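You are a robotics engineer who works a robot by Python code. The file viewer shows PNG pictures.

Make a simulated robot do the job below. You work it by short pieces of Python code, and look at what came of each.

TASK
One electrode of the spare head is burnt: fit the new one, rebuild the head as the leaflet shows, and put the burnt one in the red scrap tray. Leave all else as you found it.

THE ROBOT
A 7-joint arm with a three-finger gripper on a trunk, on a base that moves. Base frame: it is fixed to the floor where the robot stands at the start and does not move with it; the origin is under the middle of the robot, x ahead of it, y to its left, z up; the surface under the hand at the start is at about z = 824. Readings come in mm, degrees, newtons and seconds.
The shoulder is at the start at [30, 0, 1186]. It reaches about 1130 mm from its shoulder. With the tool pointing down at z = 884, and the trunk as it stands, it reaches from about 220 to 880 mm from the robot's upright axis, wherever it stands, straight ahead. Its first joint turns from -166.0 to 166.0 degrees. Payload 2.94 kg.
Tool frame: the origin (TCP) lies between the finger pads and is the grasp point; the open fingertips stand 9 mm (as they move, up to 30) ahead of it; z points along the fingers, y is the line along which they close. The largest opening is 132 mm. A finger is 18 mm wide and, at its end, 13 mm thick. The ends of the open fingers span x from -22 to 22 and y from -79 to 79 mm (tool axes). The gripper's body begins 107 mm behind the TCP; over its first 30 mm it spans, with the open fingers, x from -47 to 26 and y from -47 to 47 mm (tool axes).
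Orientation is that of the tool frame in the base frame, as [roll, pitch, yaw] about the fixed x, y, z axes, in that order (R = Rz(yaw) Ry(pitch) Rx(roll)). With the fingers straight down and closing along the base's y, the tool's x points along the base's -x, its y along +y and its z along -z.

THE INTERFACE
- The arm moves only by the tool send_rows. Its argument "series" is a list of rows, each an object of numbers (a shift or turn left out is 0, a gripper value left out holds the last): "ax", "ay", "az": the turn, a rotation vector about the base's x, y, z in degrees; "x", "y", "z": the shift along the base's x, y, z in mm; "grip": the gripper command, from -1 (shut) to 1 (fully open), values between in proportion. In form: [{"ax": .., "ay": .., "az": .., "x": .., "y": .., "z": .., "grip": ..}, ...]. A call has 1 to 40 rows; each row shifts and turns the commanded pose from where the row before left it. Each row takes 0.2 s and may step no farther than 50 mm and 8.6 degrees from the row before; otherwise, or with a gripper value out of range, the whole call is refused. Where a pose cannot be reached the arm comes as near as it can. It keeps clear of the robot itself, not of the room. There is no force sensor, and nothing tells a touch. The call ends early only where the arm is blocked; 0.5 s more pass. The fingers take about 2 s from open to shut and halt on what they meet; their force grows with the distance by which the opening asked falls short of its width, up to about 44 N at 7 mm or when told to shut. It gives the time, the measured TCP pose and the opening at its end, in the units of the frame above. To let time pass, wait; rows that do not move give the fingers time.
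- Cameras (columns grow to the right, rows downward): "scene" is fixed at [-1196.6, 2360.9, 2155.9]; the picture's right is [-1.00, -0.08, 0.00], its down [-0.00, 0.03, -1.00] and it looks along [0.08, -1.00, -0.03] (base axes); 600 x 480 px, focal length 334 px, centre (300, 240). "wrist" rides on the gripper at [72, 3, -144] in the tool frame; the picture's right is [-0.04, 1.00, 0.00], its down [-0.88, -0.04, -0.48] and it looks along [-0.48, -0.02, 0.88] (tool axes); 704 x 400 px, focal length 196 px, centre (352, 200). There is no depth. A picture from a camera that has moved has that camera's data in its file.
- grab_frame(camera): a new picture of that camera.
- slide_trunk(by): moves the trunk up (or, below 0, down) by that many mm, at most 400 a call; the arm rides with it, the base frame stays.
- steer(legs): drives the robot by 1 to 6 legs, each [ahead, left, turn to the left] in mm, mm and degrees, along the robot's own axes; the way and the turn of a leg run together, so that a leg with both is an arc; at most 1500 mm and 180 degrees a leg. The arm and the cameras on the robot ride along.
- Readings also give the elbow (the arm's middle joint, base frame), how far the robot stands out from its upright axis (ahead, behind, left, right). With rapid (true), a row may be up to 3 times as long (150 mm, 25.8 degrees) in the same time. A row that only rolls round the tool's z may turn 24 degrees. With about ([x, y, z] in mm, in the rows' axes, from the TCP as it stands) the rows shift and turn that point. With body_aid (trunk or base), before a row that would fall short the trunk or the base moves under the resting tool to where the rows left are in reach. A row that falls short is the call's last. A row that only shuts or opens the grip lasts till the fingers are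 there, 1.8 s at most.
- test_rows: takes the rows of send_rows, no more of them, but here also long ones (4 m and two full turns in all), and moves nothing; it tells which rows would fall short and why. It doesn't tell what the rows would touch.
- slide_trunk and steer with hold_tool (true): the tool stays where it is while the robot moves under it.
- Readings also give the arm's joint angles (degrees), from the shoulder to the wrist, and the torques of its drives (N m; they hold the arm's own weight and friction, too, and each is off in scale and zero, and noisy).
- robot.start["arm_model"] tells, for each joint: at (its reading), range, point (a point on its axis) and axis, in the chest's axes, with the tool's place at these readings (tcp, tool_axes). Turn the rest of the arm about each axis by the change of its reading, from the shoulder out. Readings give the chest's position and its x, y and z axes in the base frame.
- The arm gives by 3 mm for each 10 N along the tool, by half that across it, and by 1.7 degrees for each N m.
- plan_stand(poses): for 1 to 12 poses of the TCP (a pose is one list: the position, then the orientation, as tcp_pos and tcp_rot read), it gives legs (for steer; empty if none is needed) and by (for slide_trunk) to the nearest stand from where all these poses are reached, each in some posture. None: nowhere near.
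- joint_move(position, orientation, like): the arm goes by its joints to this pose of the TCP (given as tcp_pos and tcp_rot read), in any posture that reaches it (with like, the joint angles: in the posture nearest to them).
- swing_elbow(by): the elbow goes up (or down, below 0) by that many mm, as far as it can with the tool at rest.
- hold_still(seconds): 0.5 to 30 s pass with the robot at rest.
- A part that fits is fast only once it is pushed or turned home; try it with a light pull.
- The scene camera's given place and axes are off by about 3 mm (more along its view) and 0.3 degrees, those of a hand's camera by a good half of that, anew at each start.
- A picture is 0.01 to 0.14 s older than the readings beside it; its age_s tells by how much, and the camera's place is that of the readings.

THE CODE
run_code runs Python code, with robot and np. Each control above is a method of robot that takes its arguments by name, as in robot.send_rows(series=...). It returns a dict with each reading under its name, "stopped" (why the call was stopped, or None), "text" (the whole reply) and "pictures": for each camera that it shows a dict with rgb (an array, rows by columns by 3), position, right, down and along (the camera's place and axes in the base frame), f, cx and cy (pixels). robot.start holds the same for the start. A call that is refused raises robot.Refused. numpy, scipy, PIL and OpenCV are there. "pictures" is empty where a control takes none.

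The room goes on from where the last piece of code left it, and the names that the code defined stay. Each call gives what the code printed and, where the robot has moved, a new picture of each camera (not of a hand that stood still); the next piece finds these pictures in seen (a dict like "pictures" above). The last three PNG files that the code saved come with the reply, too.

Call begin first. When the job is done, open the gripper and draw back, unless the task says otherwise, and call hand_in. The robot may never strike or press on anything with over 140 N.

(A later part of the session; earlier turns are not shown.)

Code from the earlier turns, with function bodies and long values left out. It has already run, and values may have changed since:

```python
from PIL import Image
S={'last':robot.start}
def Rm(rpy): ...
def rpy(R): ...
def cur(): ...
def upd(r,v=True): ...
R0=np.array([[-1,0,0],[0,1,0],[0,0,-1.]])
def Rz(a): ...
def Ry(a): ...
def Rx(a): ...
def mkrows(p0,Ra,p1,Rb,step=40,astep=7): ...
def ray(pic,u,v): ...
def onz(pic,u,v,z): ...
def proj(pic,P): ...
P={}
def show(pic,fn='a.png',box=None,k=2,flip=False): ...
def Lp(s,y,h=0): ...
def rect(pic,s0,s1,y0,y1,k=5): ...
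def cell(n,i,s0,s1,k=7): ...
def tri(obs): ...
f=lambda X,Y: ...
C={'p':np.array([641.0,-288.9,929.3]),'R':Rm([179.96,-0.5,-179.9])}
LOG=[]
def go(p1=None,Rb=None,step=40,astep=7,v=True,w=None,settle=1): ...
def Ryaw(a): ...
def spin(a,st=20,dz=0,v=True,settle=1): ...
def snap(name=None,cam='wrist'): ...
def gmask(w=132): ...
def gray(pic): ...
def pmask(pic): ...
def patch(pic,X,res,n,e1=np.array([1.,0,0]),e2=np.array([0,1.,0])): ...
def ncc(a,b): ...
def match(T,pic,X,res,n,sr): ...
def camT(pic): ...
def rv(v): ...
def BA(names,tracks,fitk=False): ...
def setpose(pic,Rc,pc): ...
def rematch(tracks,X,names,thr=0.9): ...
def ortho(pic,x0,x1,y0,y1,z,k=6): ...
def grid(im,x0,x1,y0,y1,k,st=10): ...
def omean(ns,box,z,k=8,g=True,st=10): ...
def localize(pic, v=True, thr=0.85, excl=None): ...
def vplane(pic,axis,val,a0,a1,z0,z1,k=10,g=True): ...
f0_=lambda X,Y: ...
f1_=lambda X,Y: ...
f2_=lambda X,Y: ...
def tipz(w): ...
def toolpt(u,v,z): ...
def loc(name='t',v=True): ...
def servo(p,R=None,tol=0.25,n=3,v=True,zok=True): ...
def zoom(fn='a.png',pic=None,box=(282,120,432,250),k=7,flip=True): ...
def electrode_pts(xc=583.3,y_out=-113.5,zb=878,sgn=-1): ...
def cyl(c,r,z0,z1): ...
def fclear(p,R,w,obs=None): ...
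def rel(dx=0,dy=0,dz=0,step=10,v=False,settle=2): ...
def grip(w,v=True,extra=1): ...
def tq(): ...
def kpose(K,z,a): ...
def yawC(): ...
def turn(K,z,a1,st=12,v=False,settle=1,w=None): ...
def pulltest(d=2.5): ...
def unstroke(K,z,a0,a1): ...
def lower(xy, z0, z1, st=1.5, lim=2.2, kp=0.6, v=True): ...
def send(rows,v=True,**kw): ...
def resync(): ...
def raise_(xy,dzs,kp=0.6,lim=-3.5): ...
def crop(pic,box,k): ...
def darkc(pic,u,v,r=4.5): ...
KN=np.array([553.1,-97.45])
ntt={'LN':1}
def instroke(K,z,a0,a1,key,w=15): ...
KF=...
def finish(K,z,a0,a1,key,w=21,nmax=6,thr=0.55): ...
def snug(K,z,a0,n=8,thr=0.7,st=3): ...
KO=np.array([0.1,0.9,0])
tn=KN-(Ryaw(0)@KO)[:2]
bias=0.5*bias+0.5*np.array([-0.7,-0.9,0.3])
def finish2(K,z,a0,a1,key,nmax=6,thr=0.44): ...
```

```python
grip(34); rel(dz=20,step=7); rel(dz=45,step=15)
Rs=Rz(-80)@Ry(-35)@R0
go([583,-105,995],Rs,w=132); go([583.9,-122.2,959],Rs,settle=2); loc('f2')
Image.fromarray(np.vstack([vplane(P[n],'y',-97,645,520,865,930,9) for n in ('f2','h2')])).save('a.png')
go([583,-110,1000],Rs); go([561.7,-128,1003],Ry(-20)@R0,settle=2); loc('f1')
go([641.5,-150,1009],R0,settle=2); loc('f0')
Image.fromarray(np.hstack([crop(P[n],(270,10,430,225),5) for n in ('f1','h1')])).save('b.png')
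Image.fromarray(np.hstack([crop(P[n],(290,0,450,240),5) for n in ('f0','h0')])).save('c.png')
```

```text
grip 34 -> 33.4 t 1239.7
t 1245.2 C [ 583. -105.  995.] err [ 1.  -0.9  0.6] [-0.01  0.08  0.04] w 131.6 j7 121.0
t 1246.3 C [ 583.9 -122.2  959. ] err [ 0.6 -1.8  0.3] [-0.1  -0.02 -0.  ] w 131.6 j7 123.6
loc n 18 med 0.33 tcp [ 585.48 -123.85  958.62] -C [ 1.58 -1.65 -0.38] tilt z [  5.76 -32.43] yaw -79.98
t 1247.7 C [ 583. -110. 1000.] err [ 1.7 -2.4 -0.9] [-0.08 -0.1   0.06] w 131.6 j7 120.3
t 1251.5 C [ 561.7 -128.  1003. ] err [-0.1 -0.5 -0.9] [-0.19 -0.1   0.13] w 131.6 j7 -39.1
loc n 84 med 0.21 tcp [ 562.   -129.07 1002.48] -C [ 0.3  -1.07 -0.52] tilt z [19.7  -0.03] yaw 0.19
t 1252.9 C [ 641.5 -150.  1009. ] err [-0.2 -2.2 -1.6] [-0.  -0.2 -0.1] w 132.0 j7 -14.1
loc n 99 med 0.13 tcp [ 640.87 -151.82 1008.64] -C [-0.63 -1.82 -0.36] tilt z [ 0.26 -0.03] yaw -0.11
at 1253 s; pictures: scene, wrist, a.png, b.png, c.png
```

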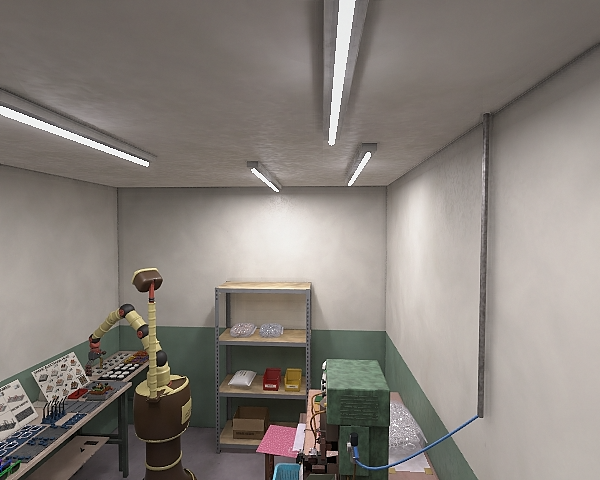

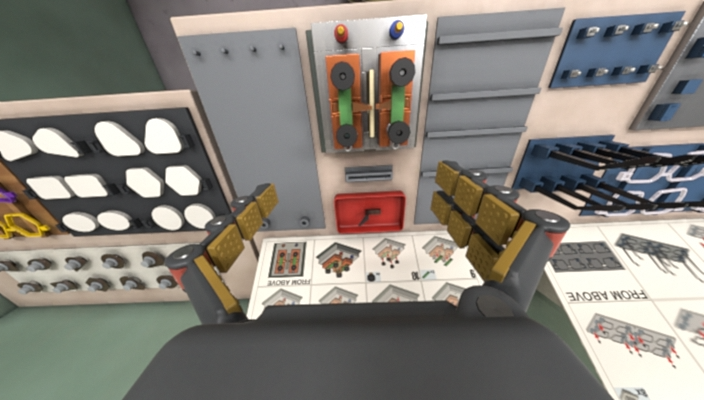

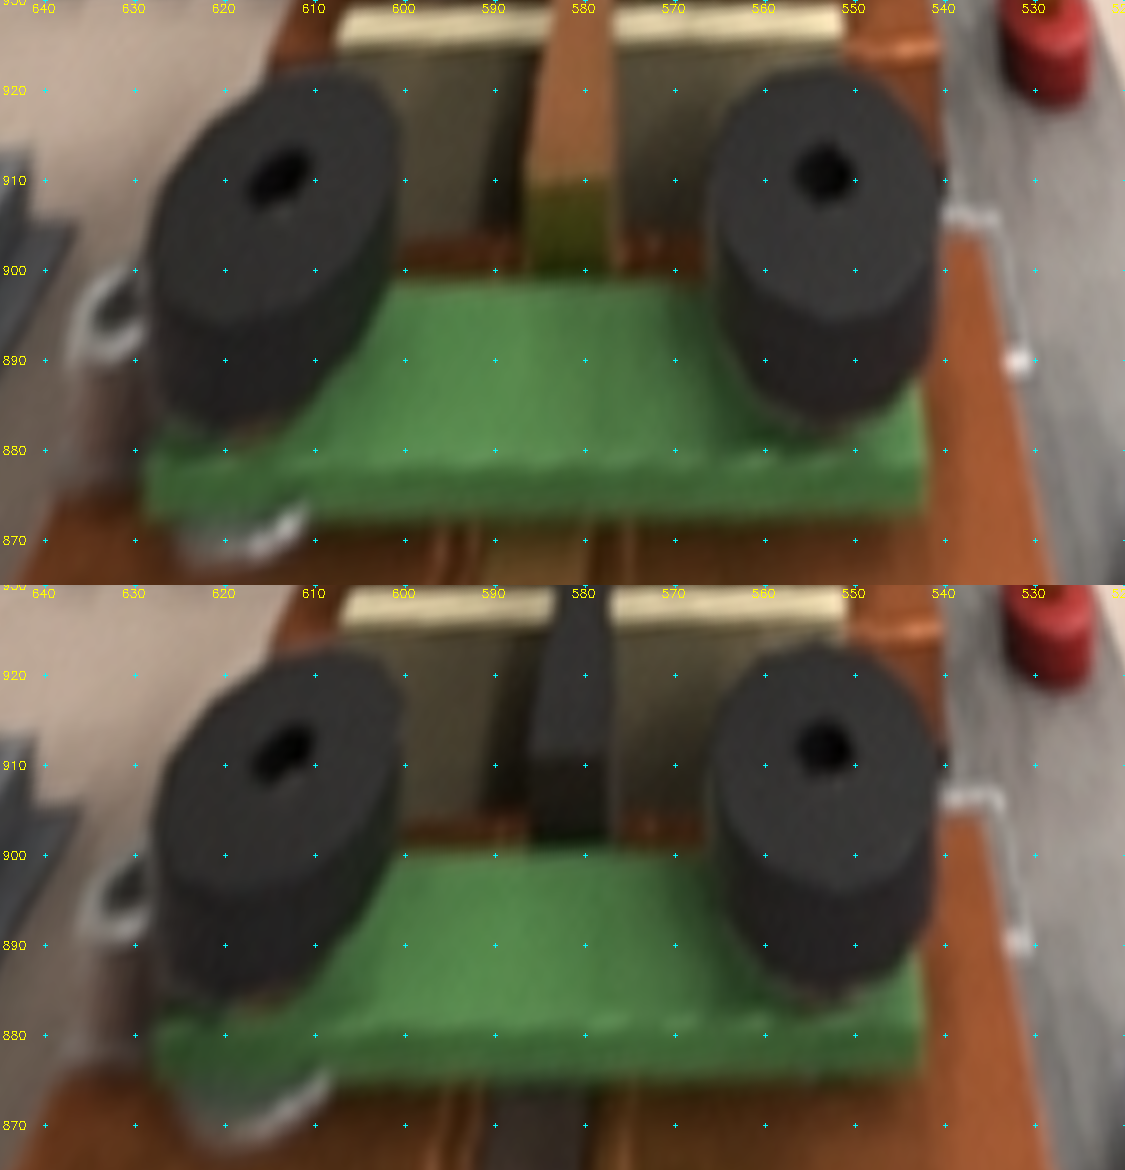

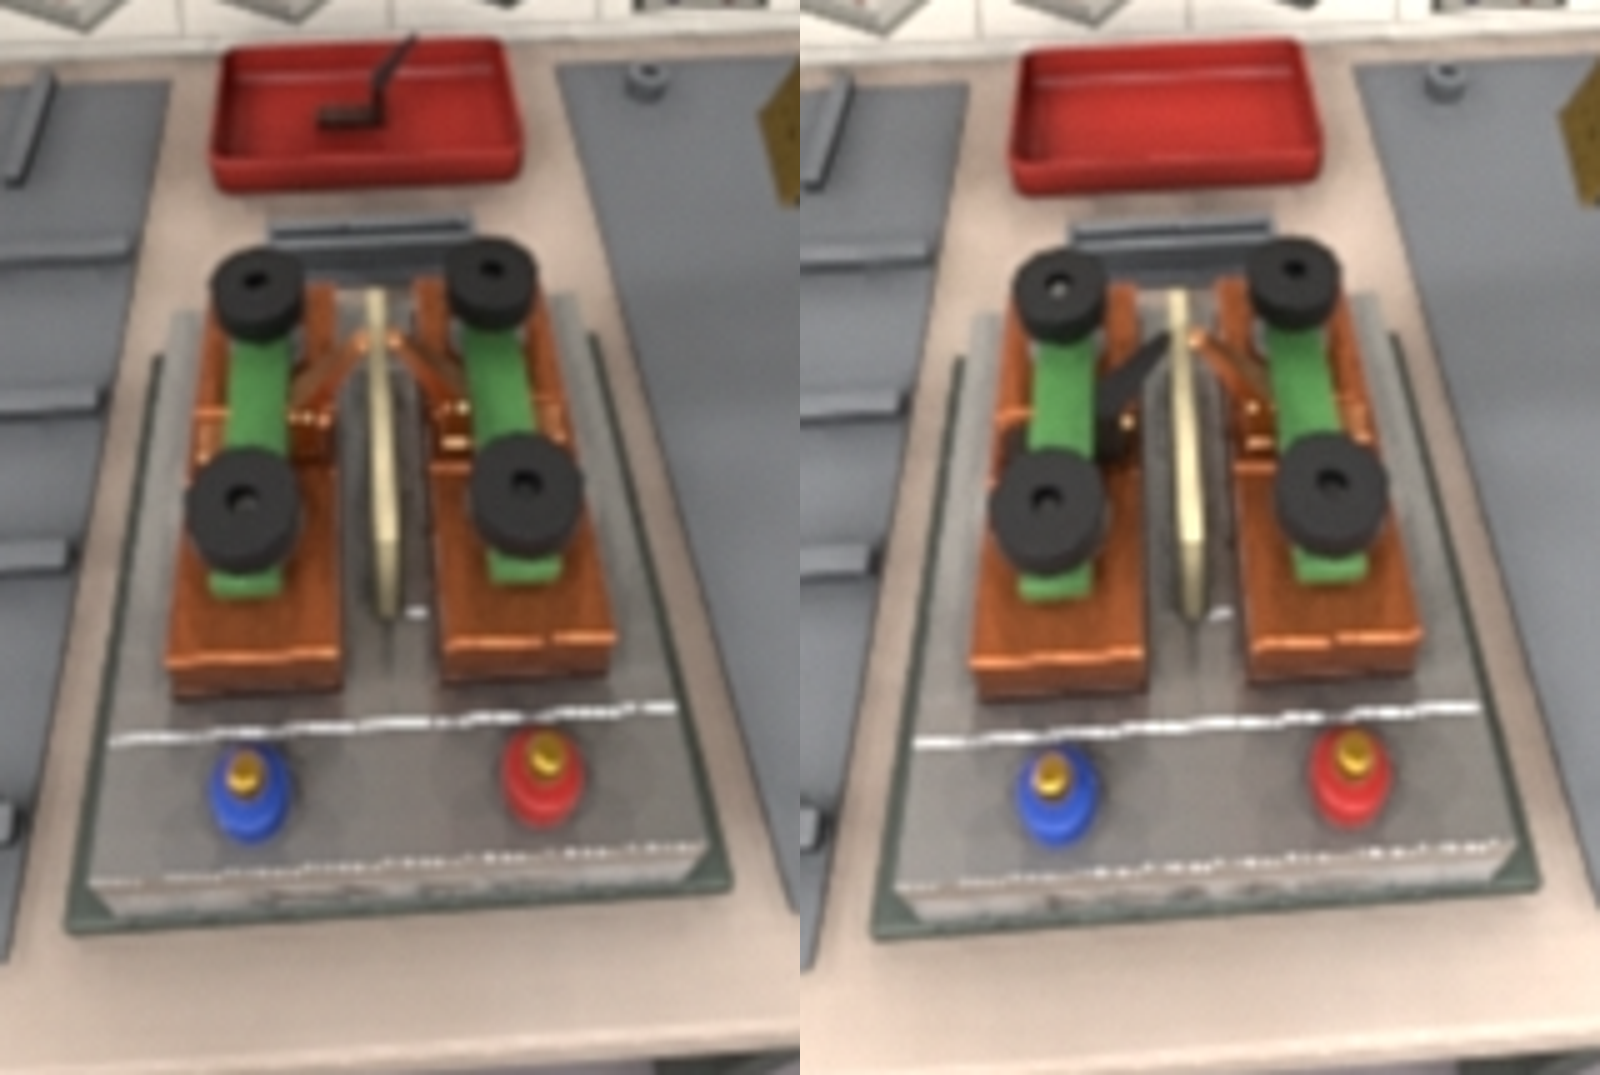

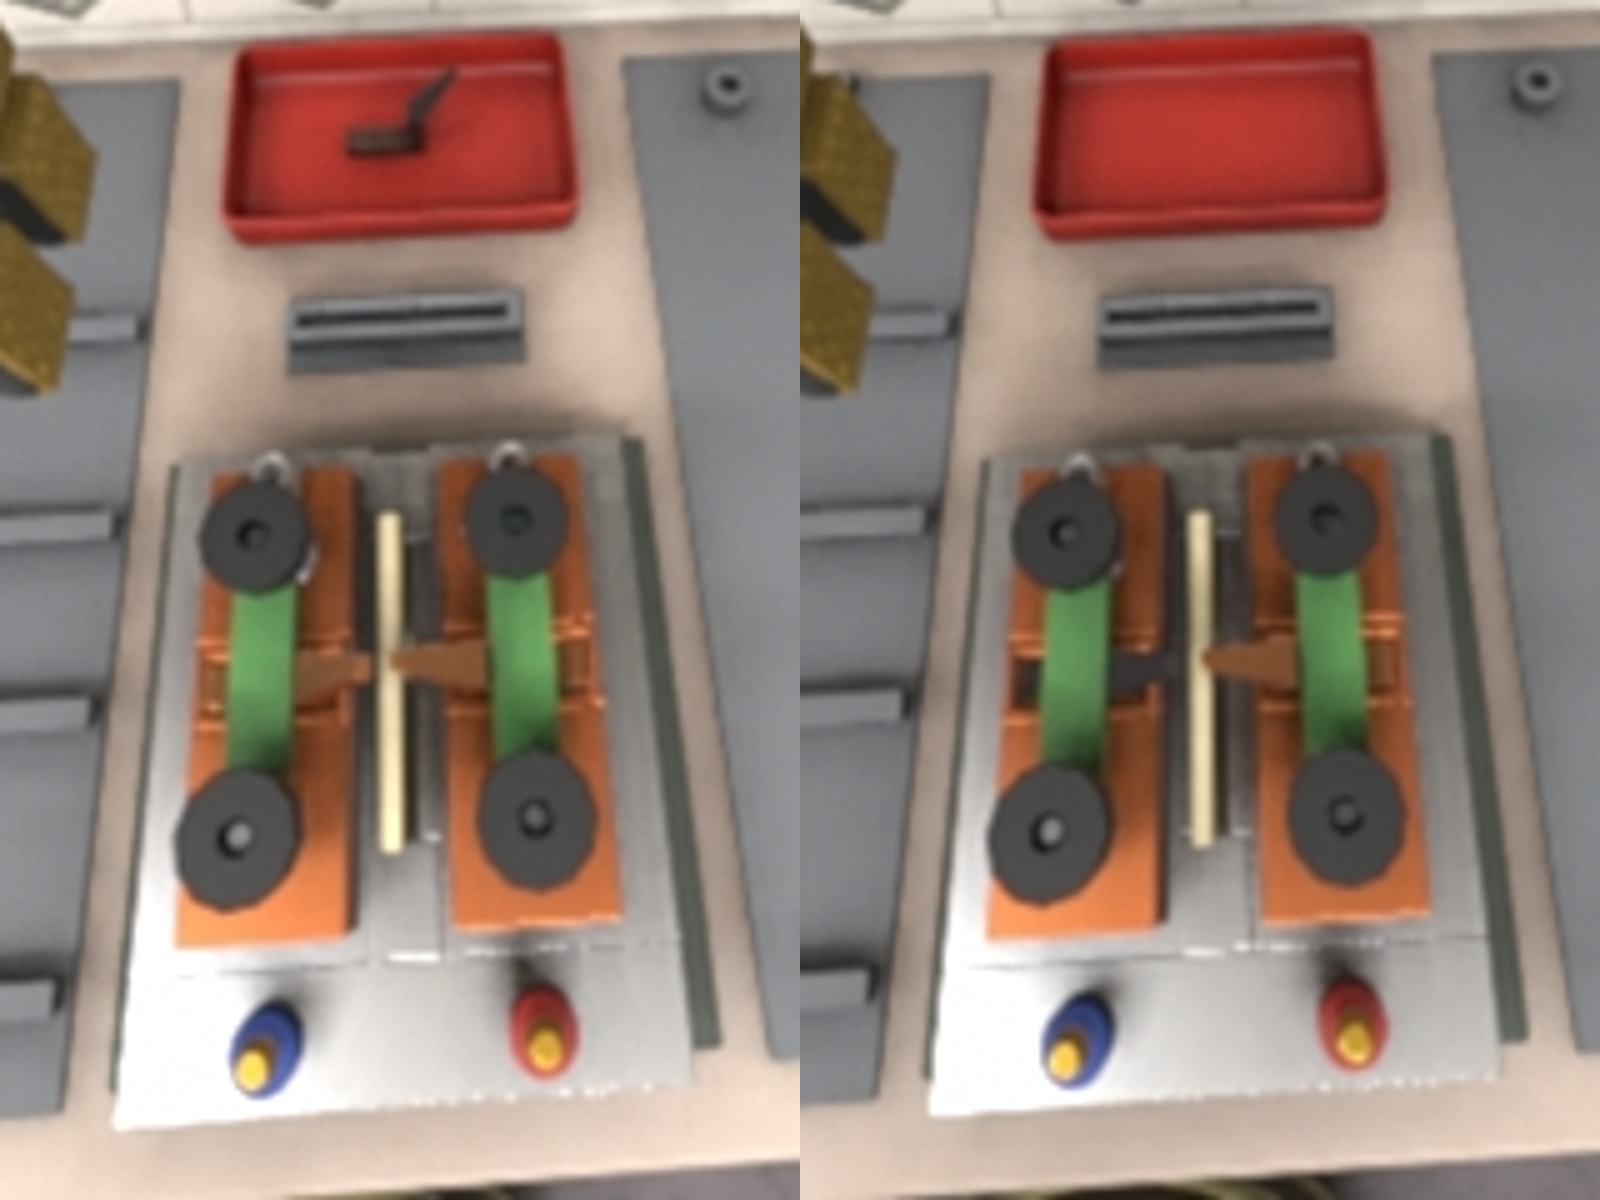

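```python
go([600,-100,1076],R0); go([591,37,1076],R0,w=132,settle=3)
S['last']=robot.hold_still(seconds=2); p=snap('end')
Image.fromarray(np.vstack([crop(p,(0,0,704,310),2),crop(robot.start['pictures']['wrist'],(0,0,704,310),2)])).save('a.png')
print(S['last']['text'])
```

```text
t 1254.3 C [ 600. -100. 1076.] err [ 0.5 -0.8 -0.9] [ 0.1 -0.1 -0.1] w 132.0 j7 -10.4
t 1256.7 C [ 591.   37. 1076.] err [ 2.5 -1.6  0.5] [ 0.1 -0.1  0. ] w 132.0 j7 3.4
time: 1258.7
tcp_pos: [593.6, 35.4, 1076.6]
tcp_rot: [179.9, 0.1, 180.0]
grip_width: 132.0
joint angles: [-3.5, 18.9, 8.7, 101.9, 0.2, 50.1, 3.4]
joint torques: [-1.96, -22.2, -30.58, -11.08, 0.06, -0.12, 0.21]
elbow: [240.0, 12.2, 1578.2]
trunk travel left (down, up): [-250.0, 290.0]
robot x, y, heading: [-2.1, -0.7, -0.1]
stands out: [646.0, 270.0, 274.0, 270.0]
chest position: [5.6, 2.4, 1186.5]
chest axes: [[1.0, 0.0, -0.0047], [0.0, 1.0, -0.0012], [0.0047, 0.0012, 1.0]]
at 1259 s; pictures: scene, wrist, a.png
```

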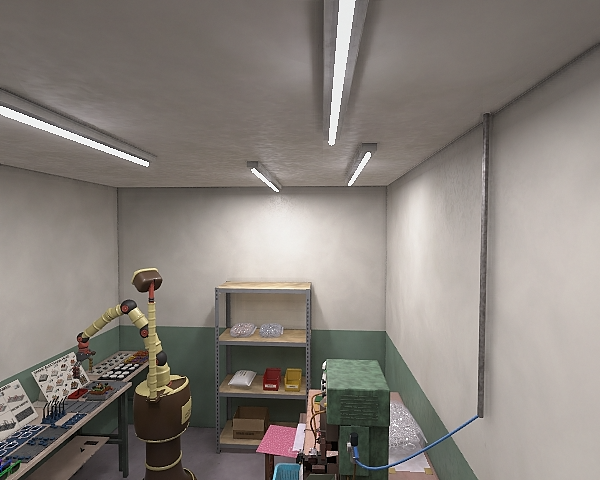

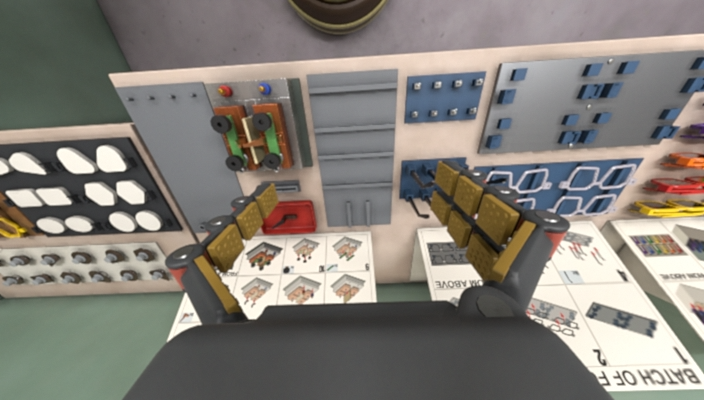

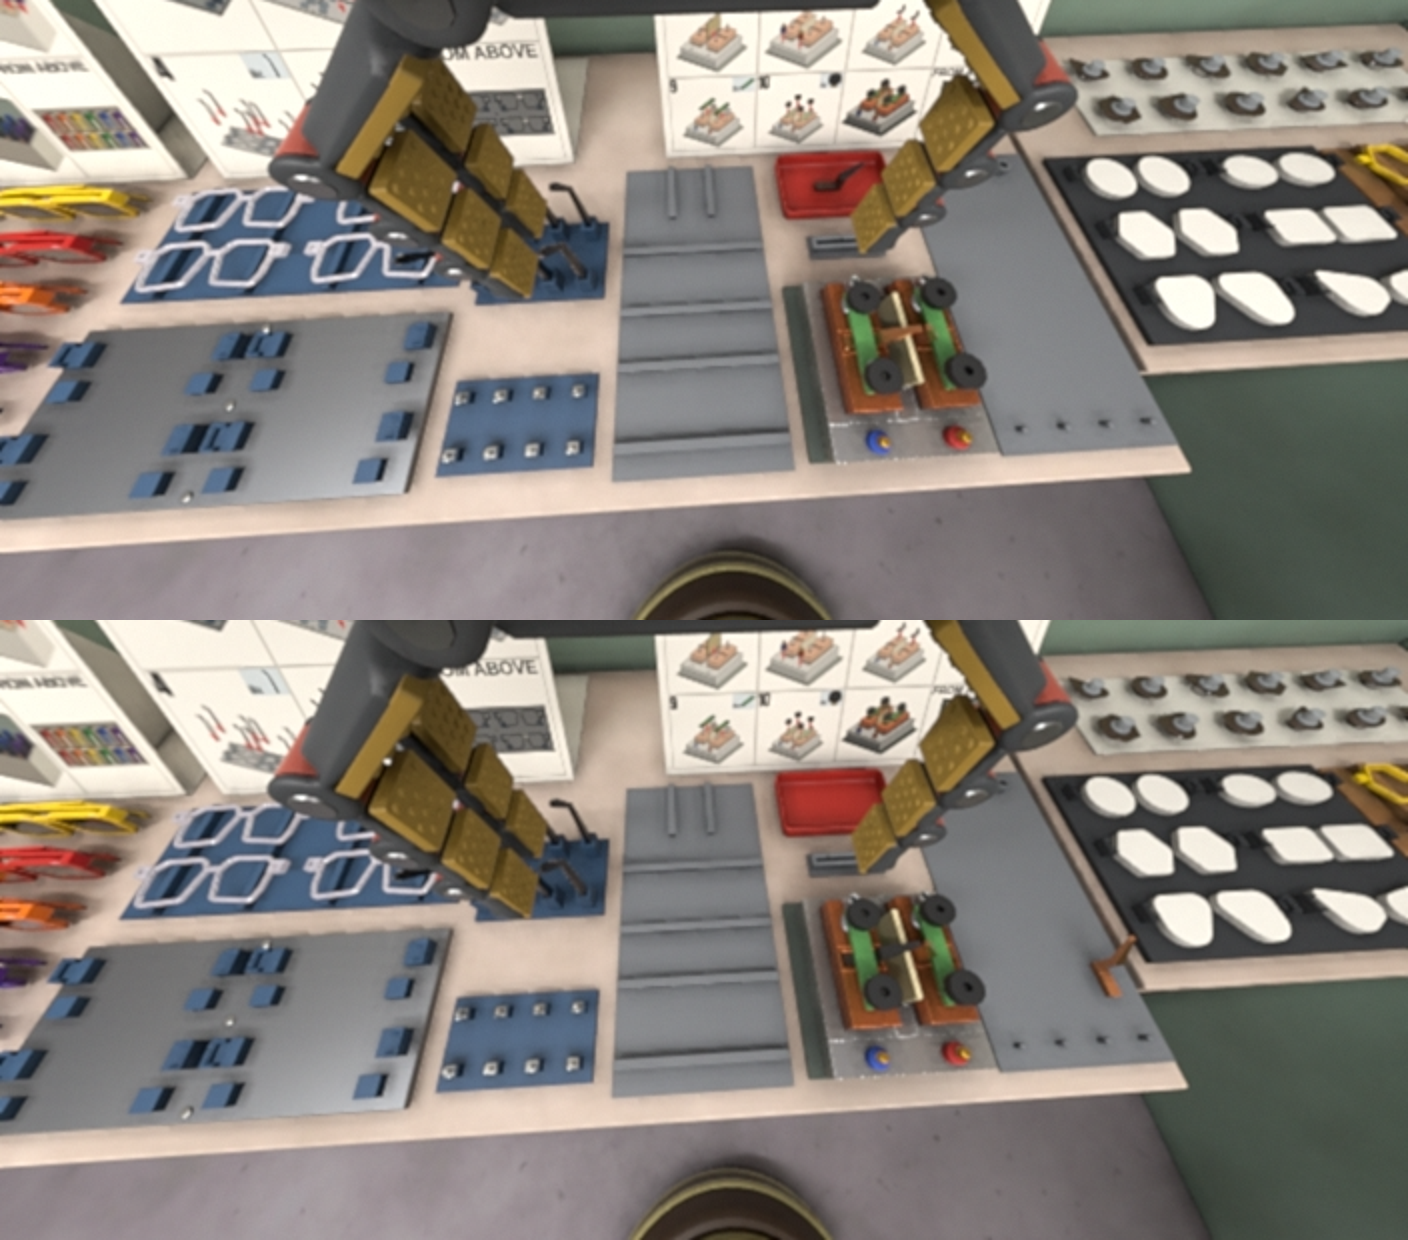

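Request:
hand_in()

```text
Handed in.
```

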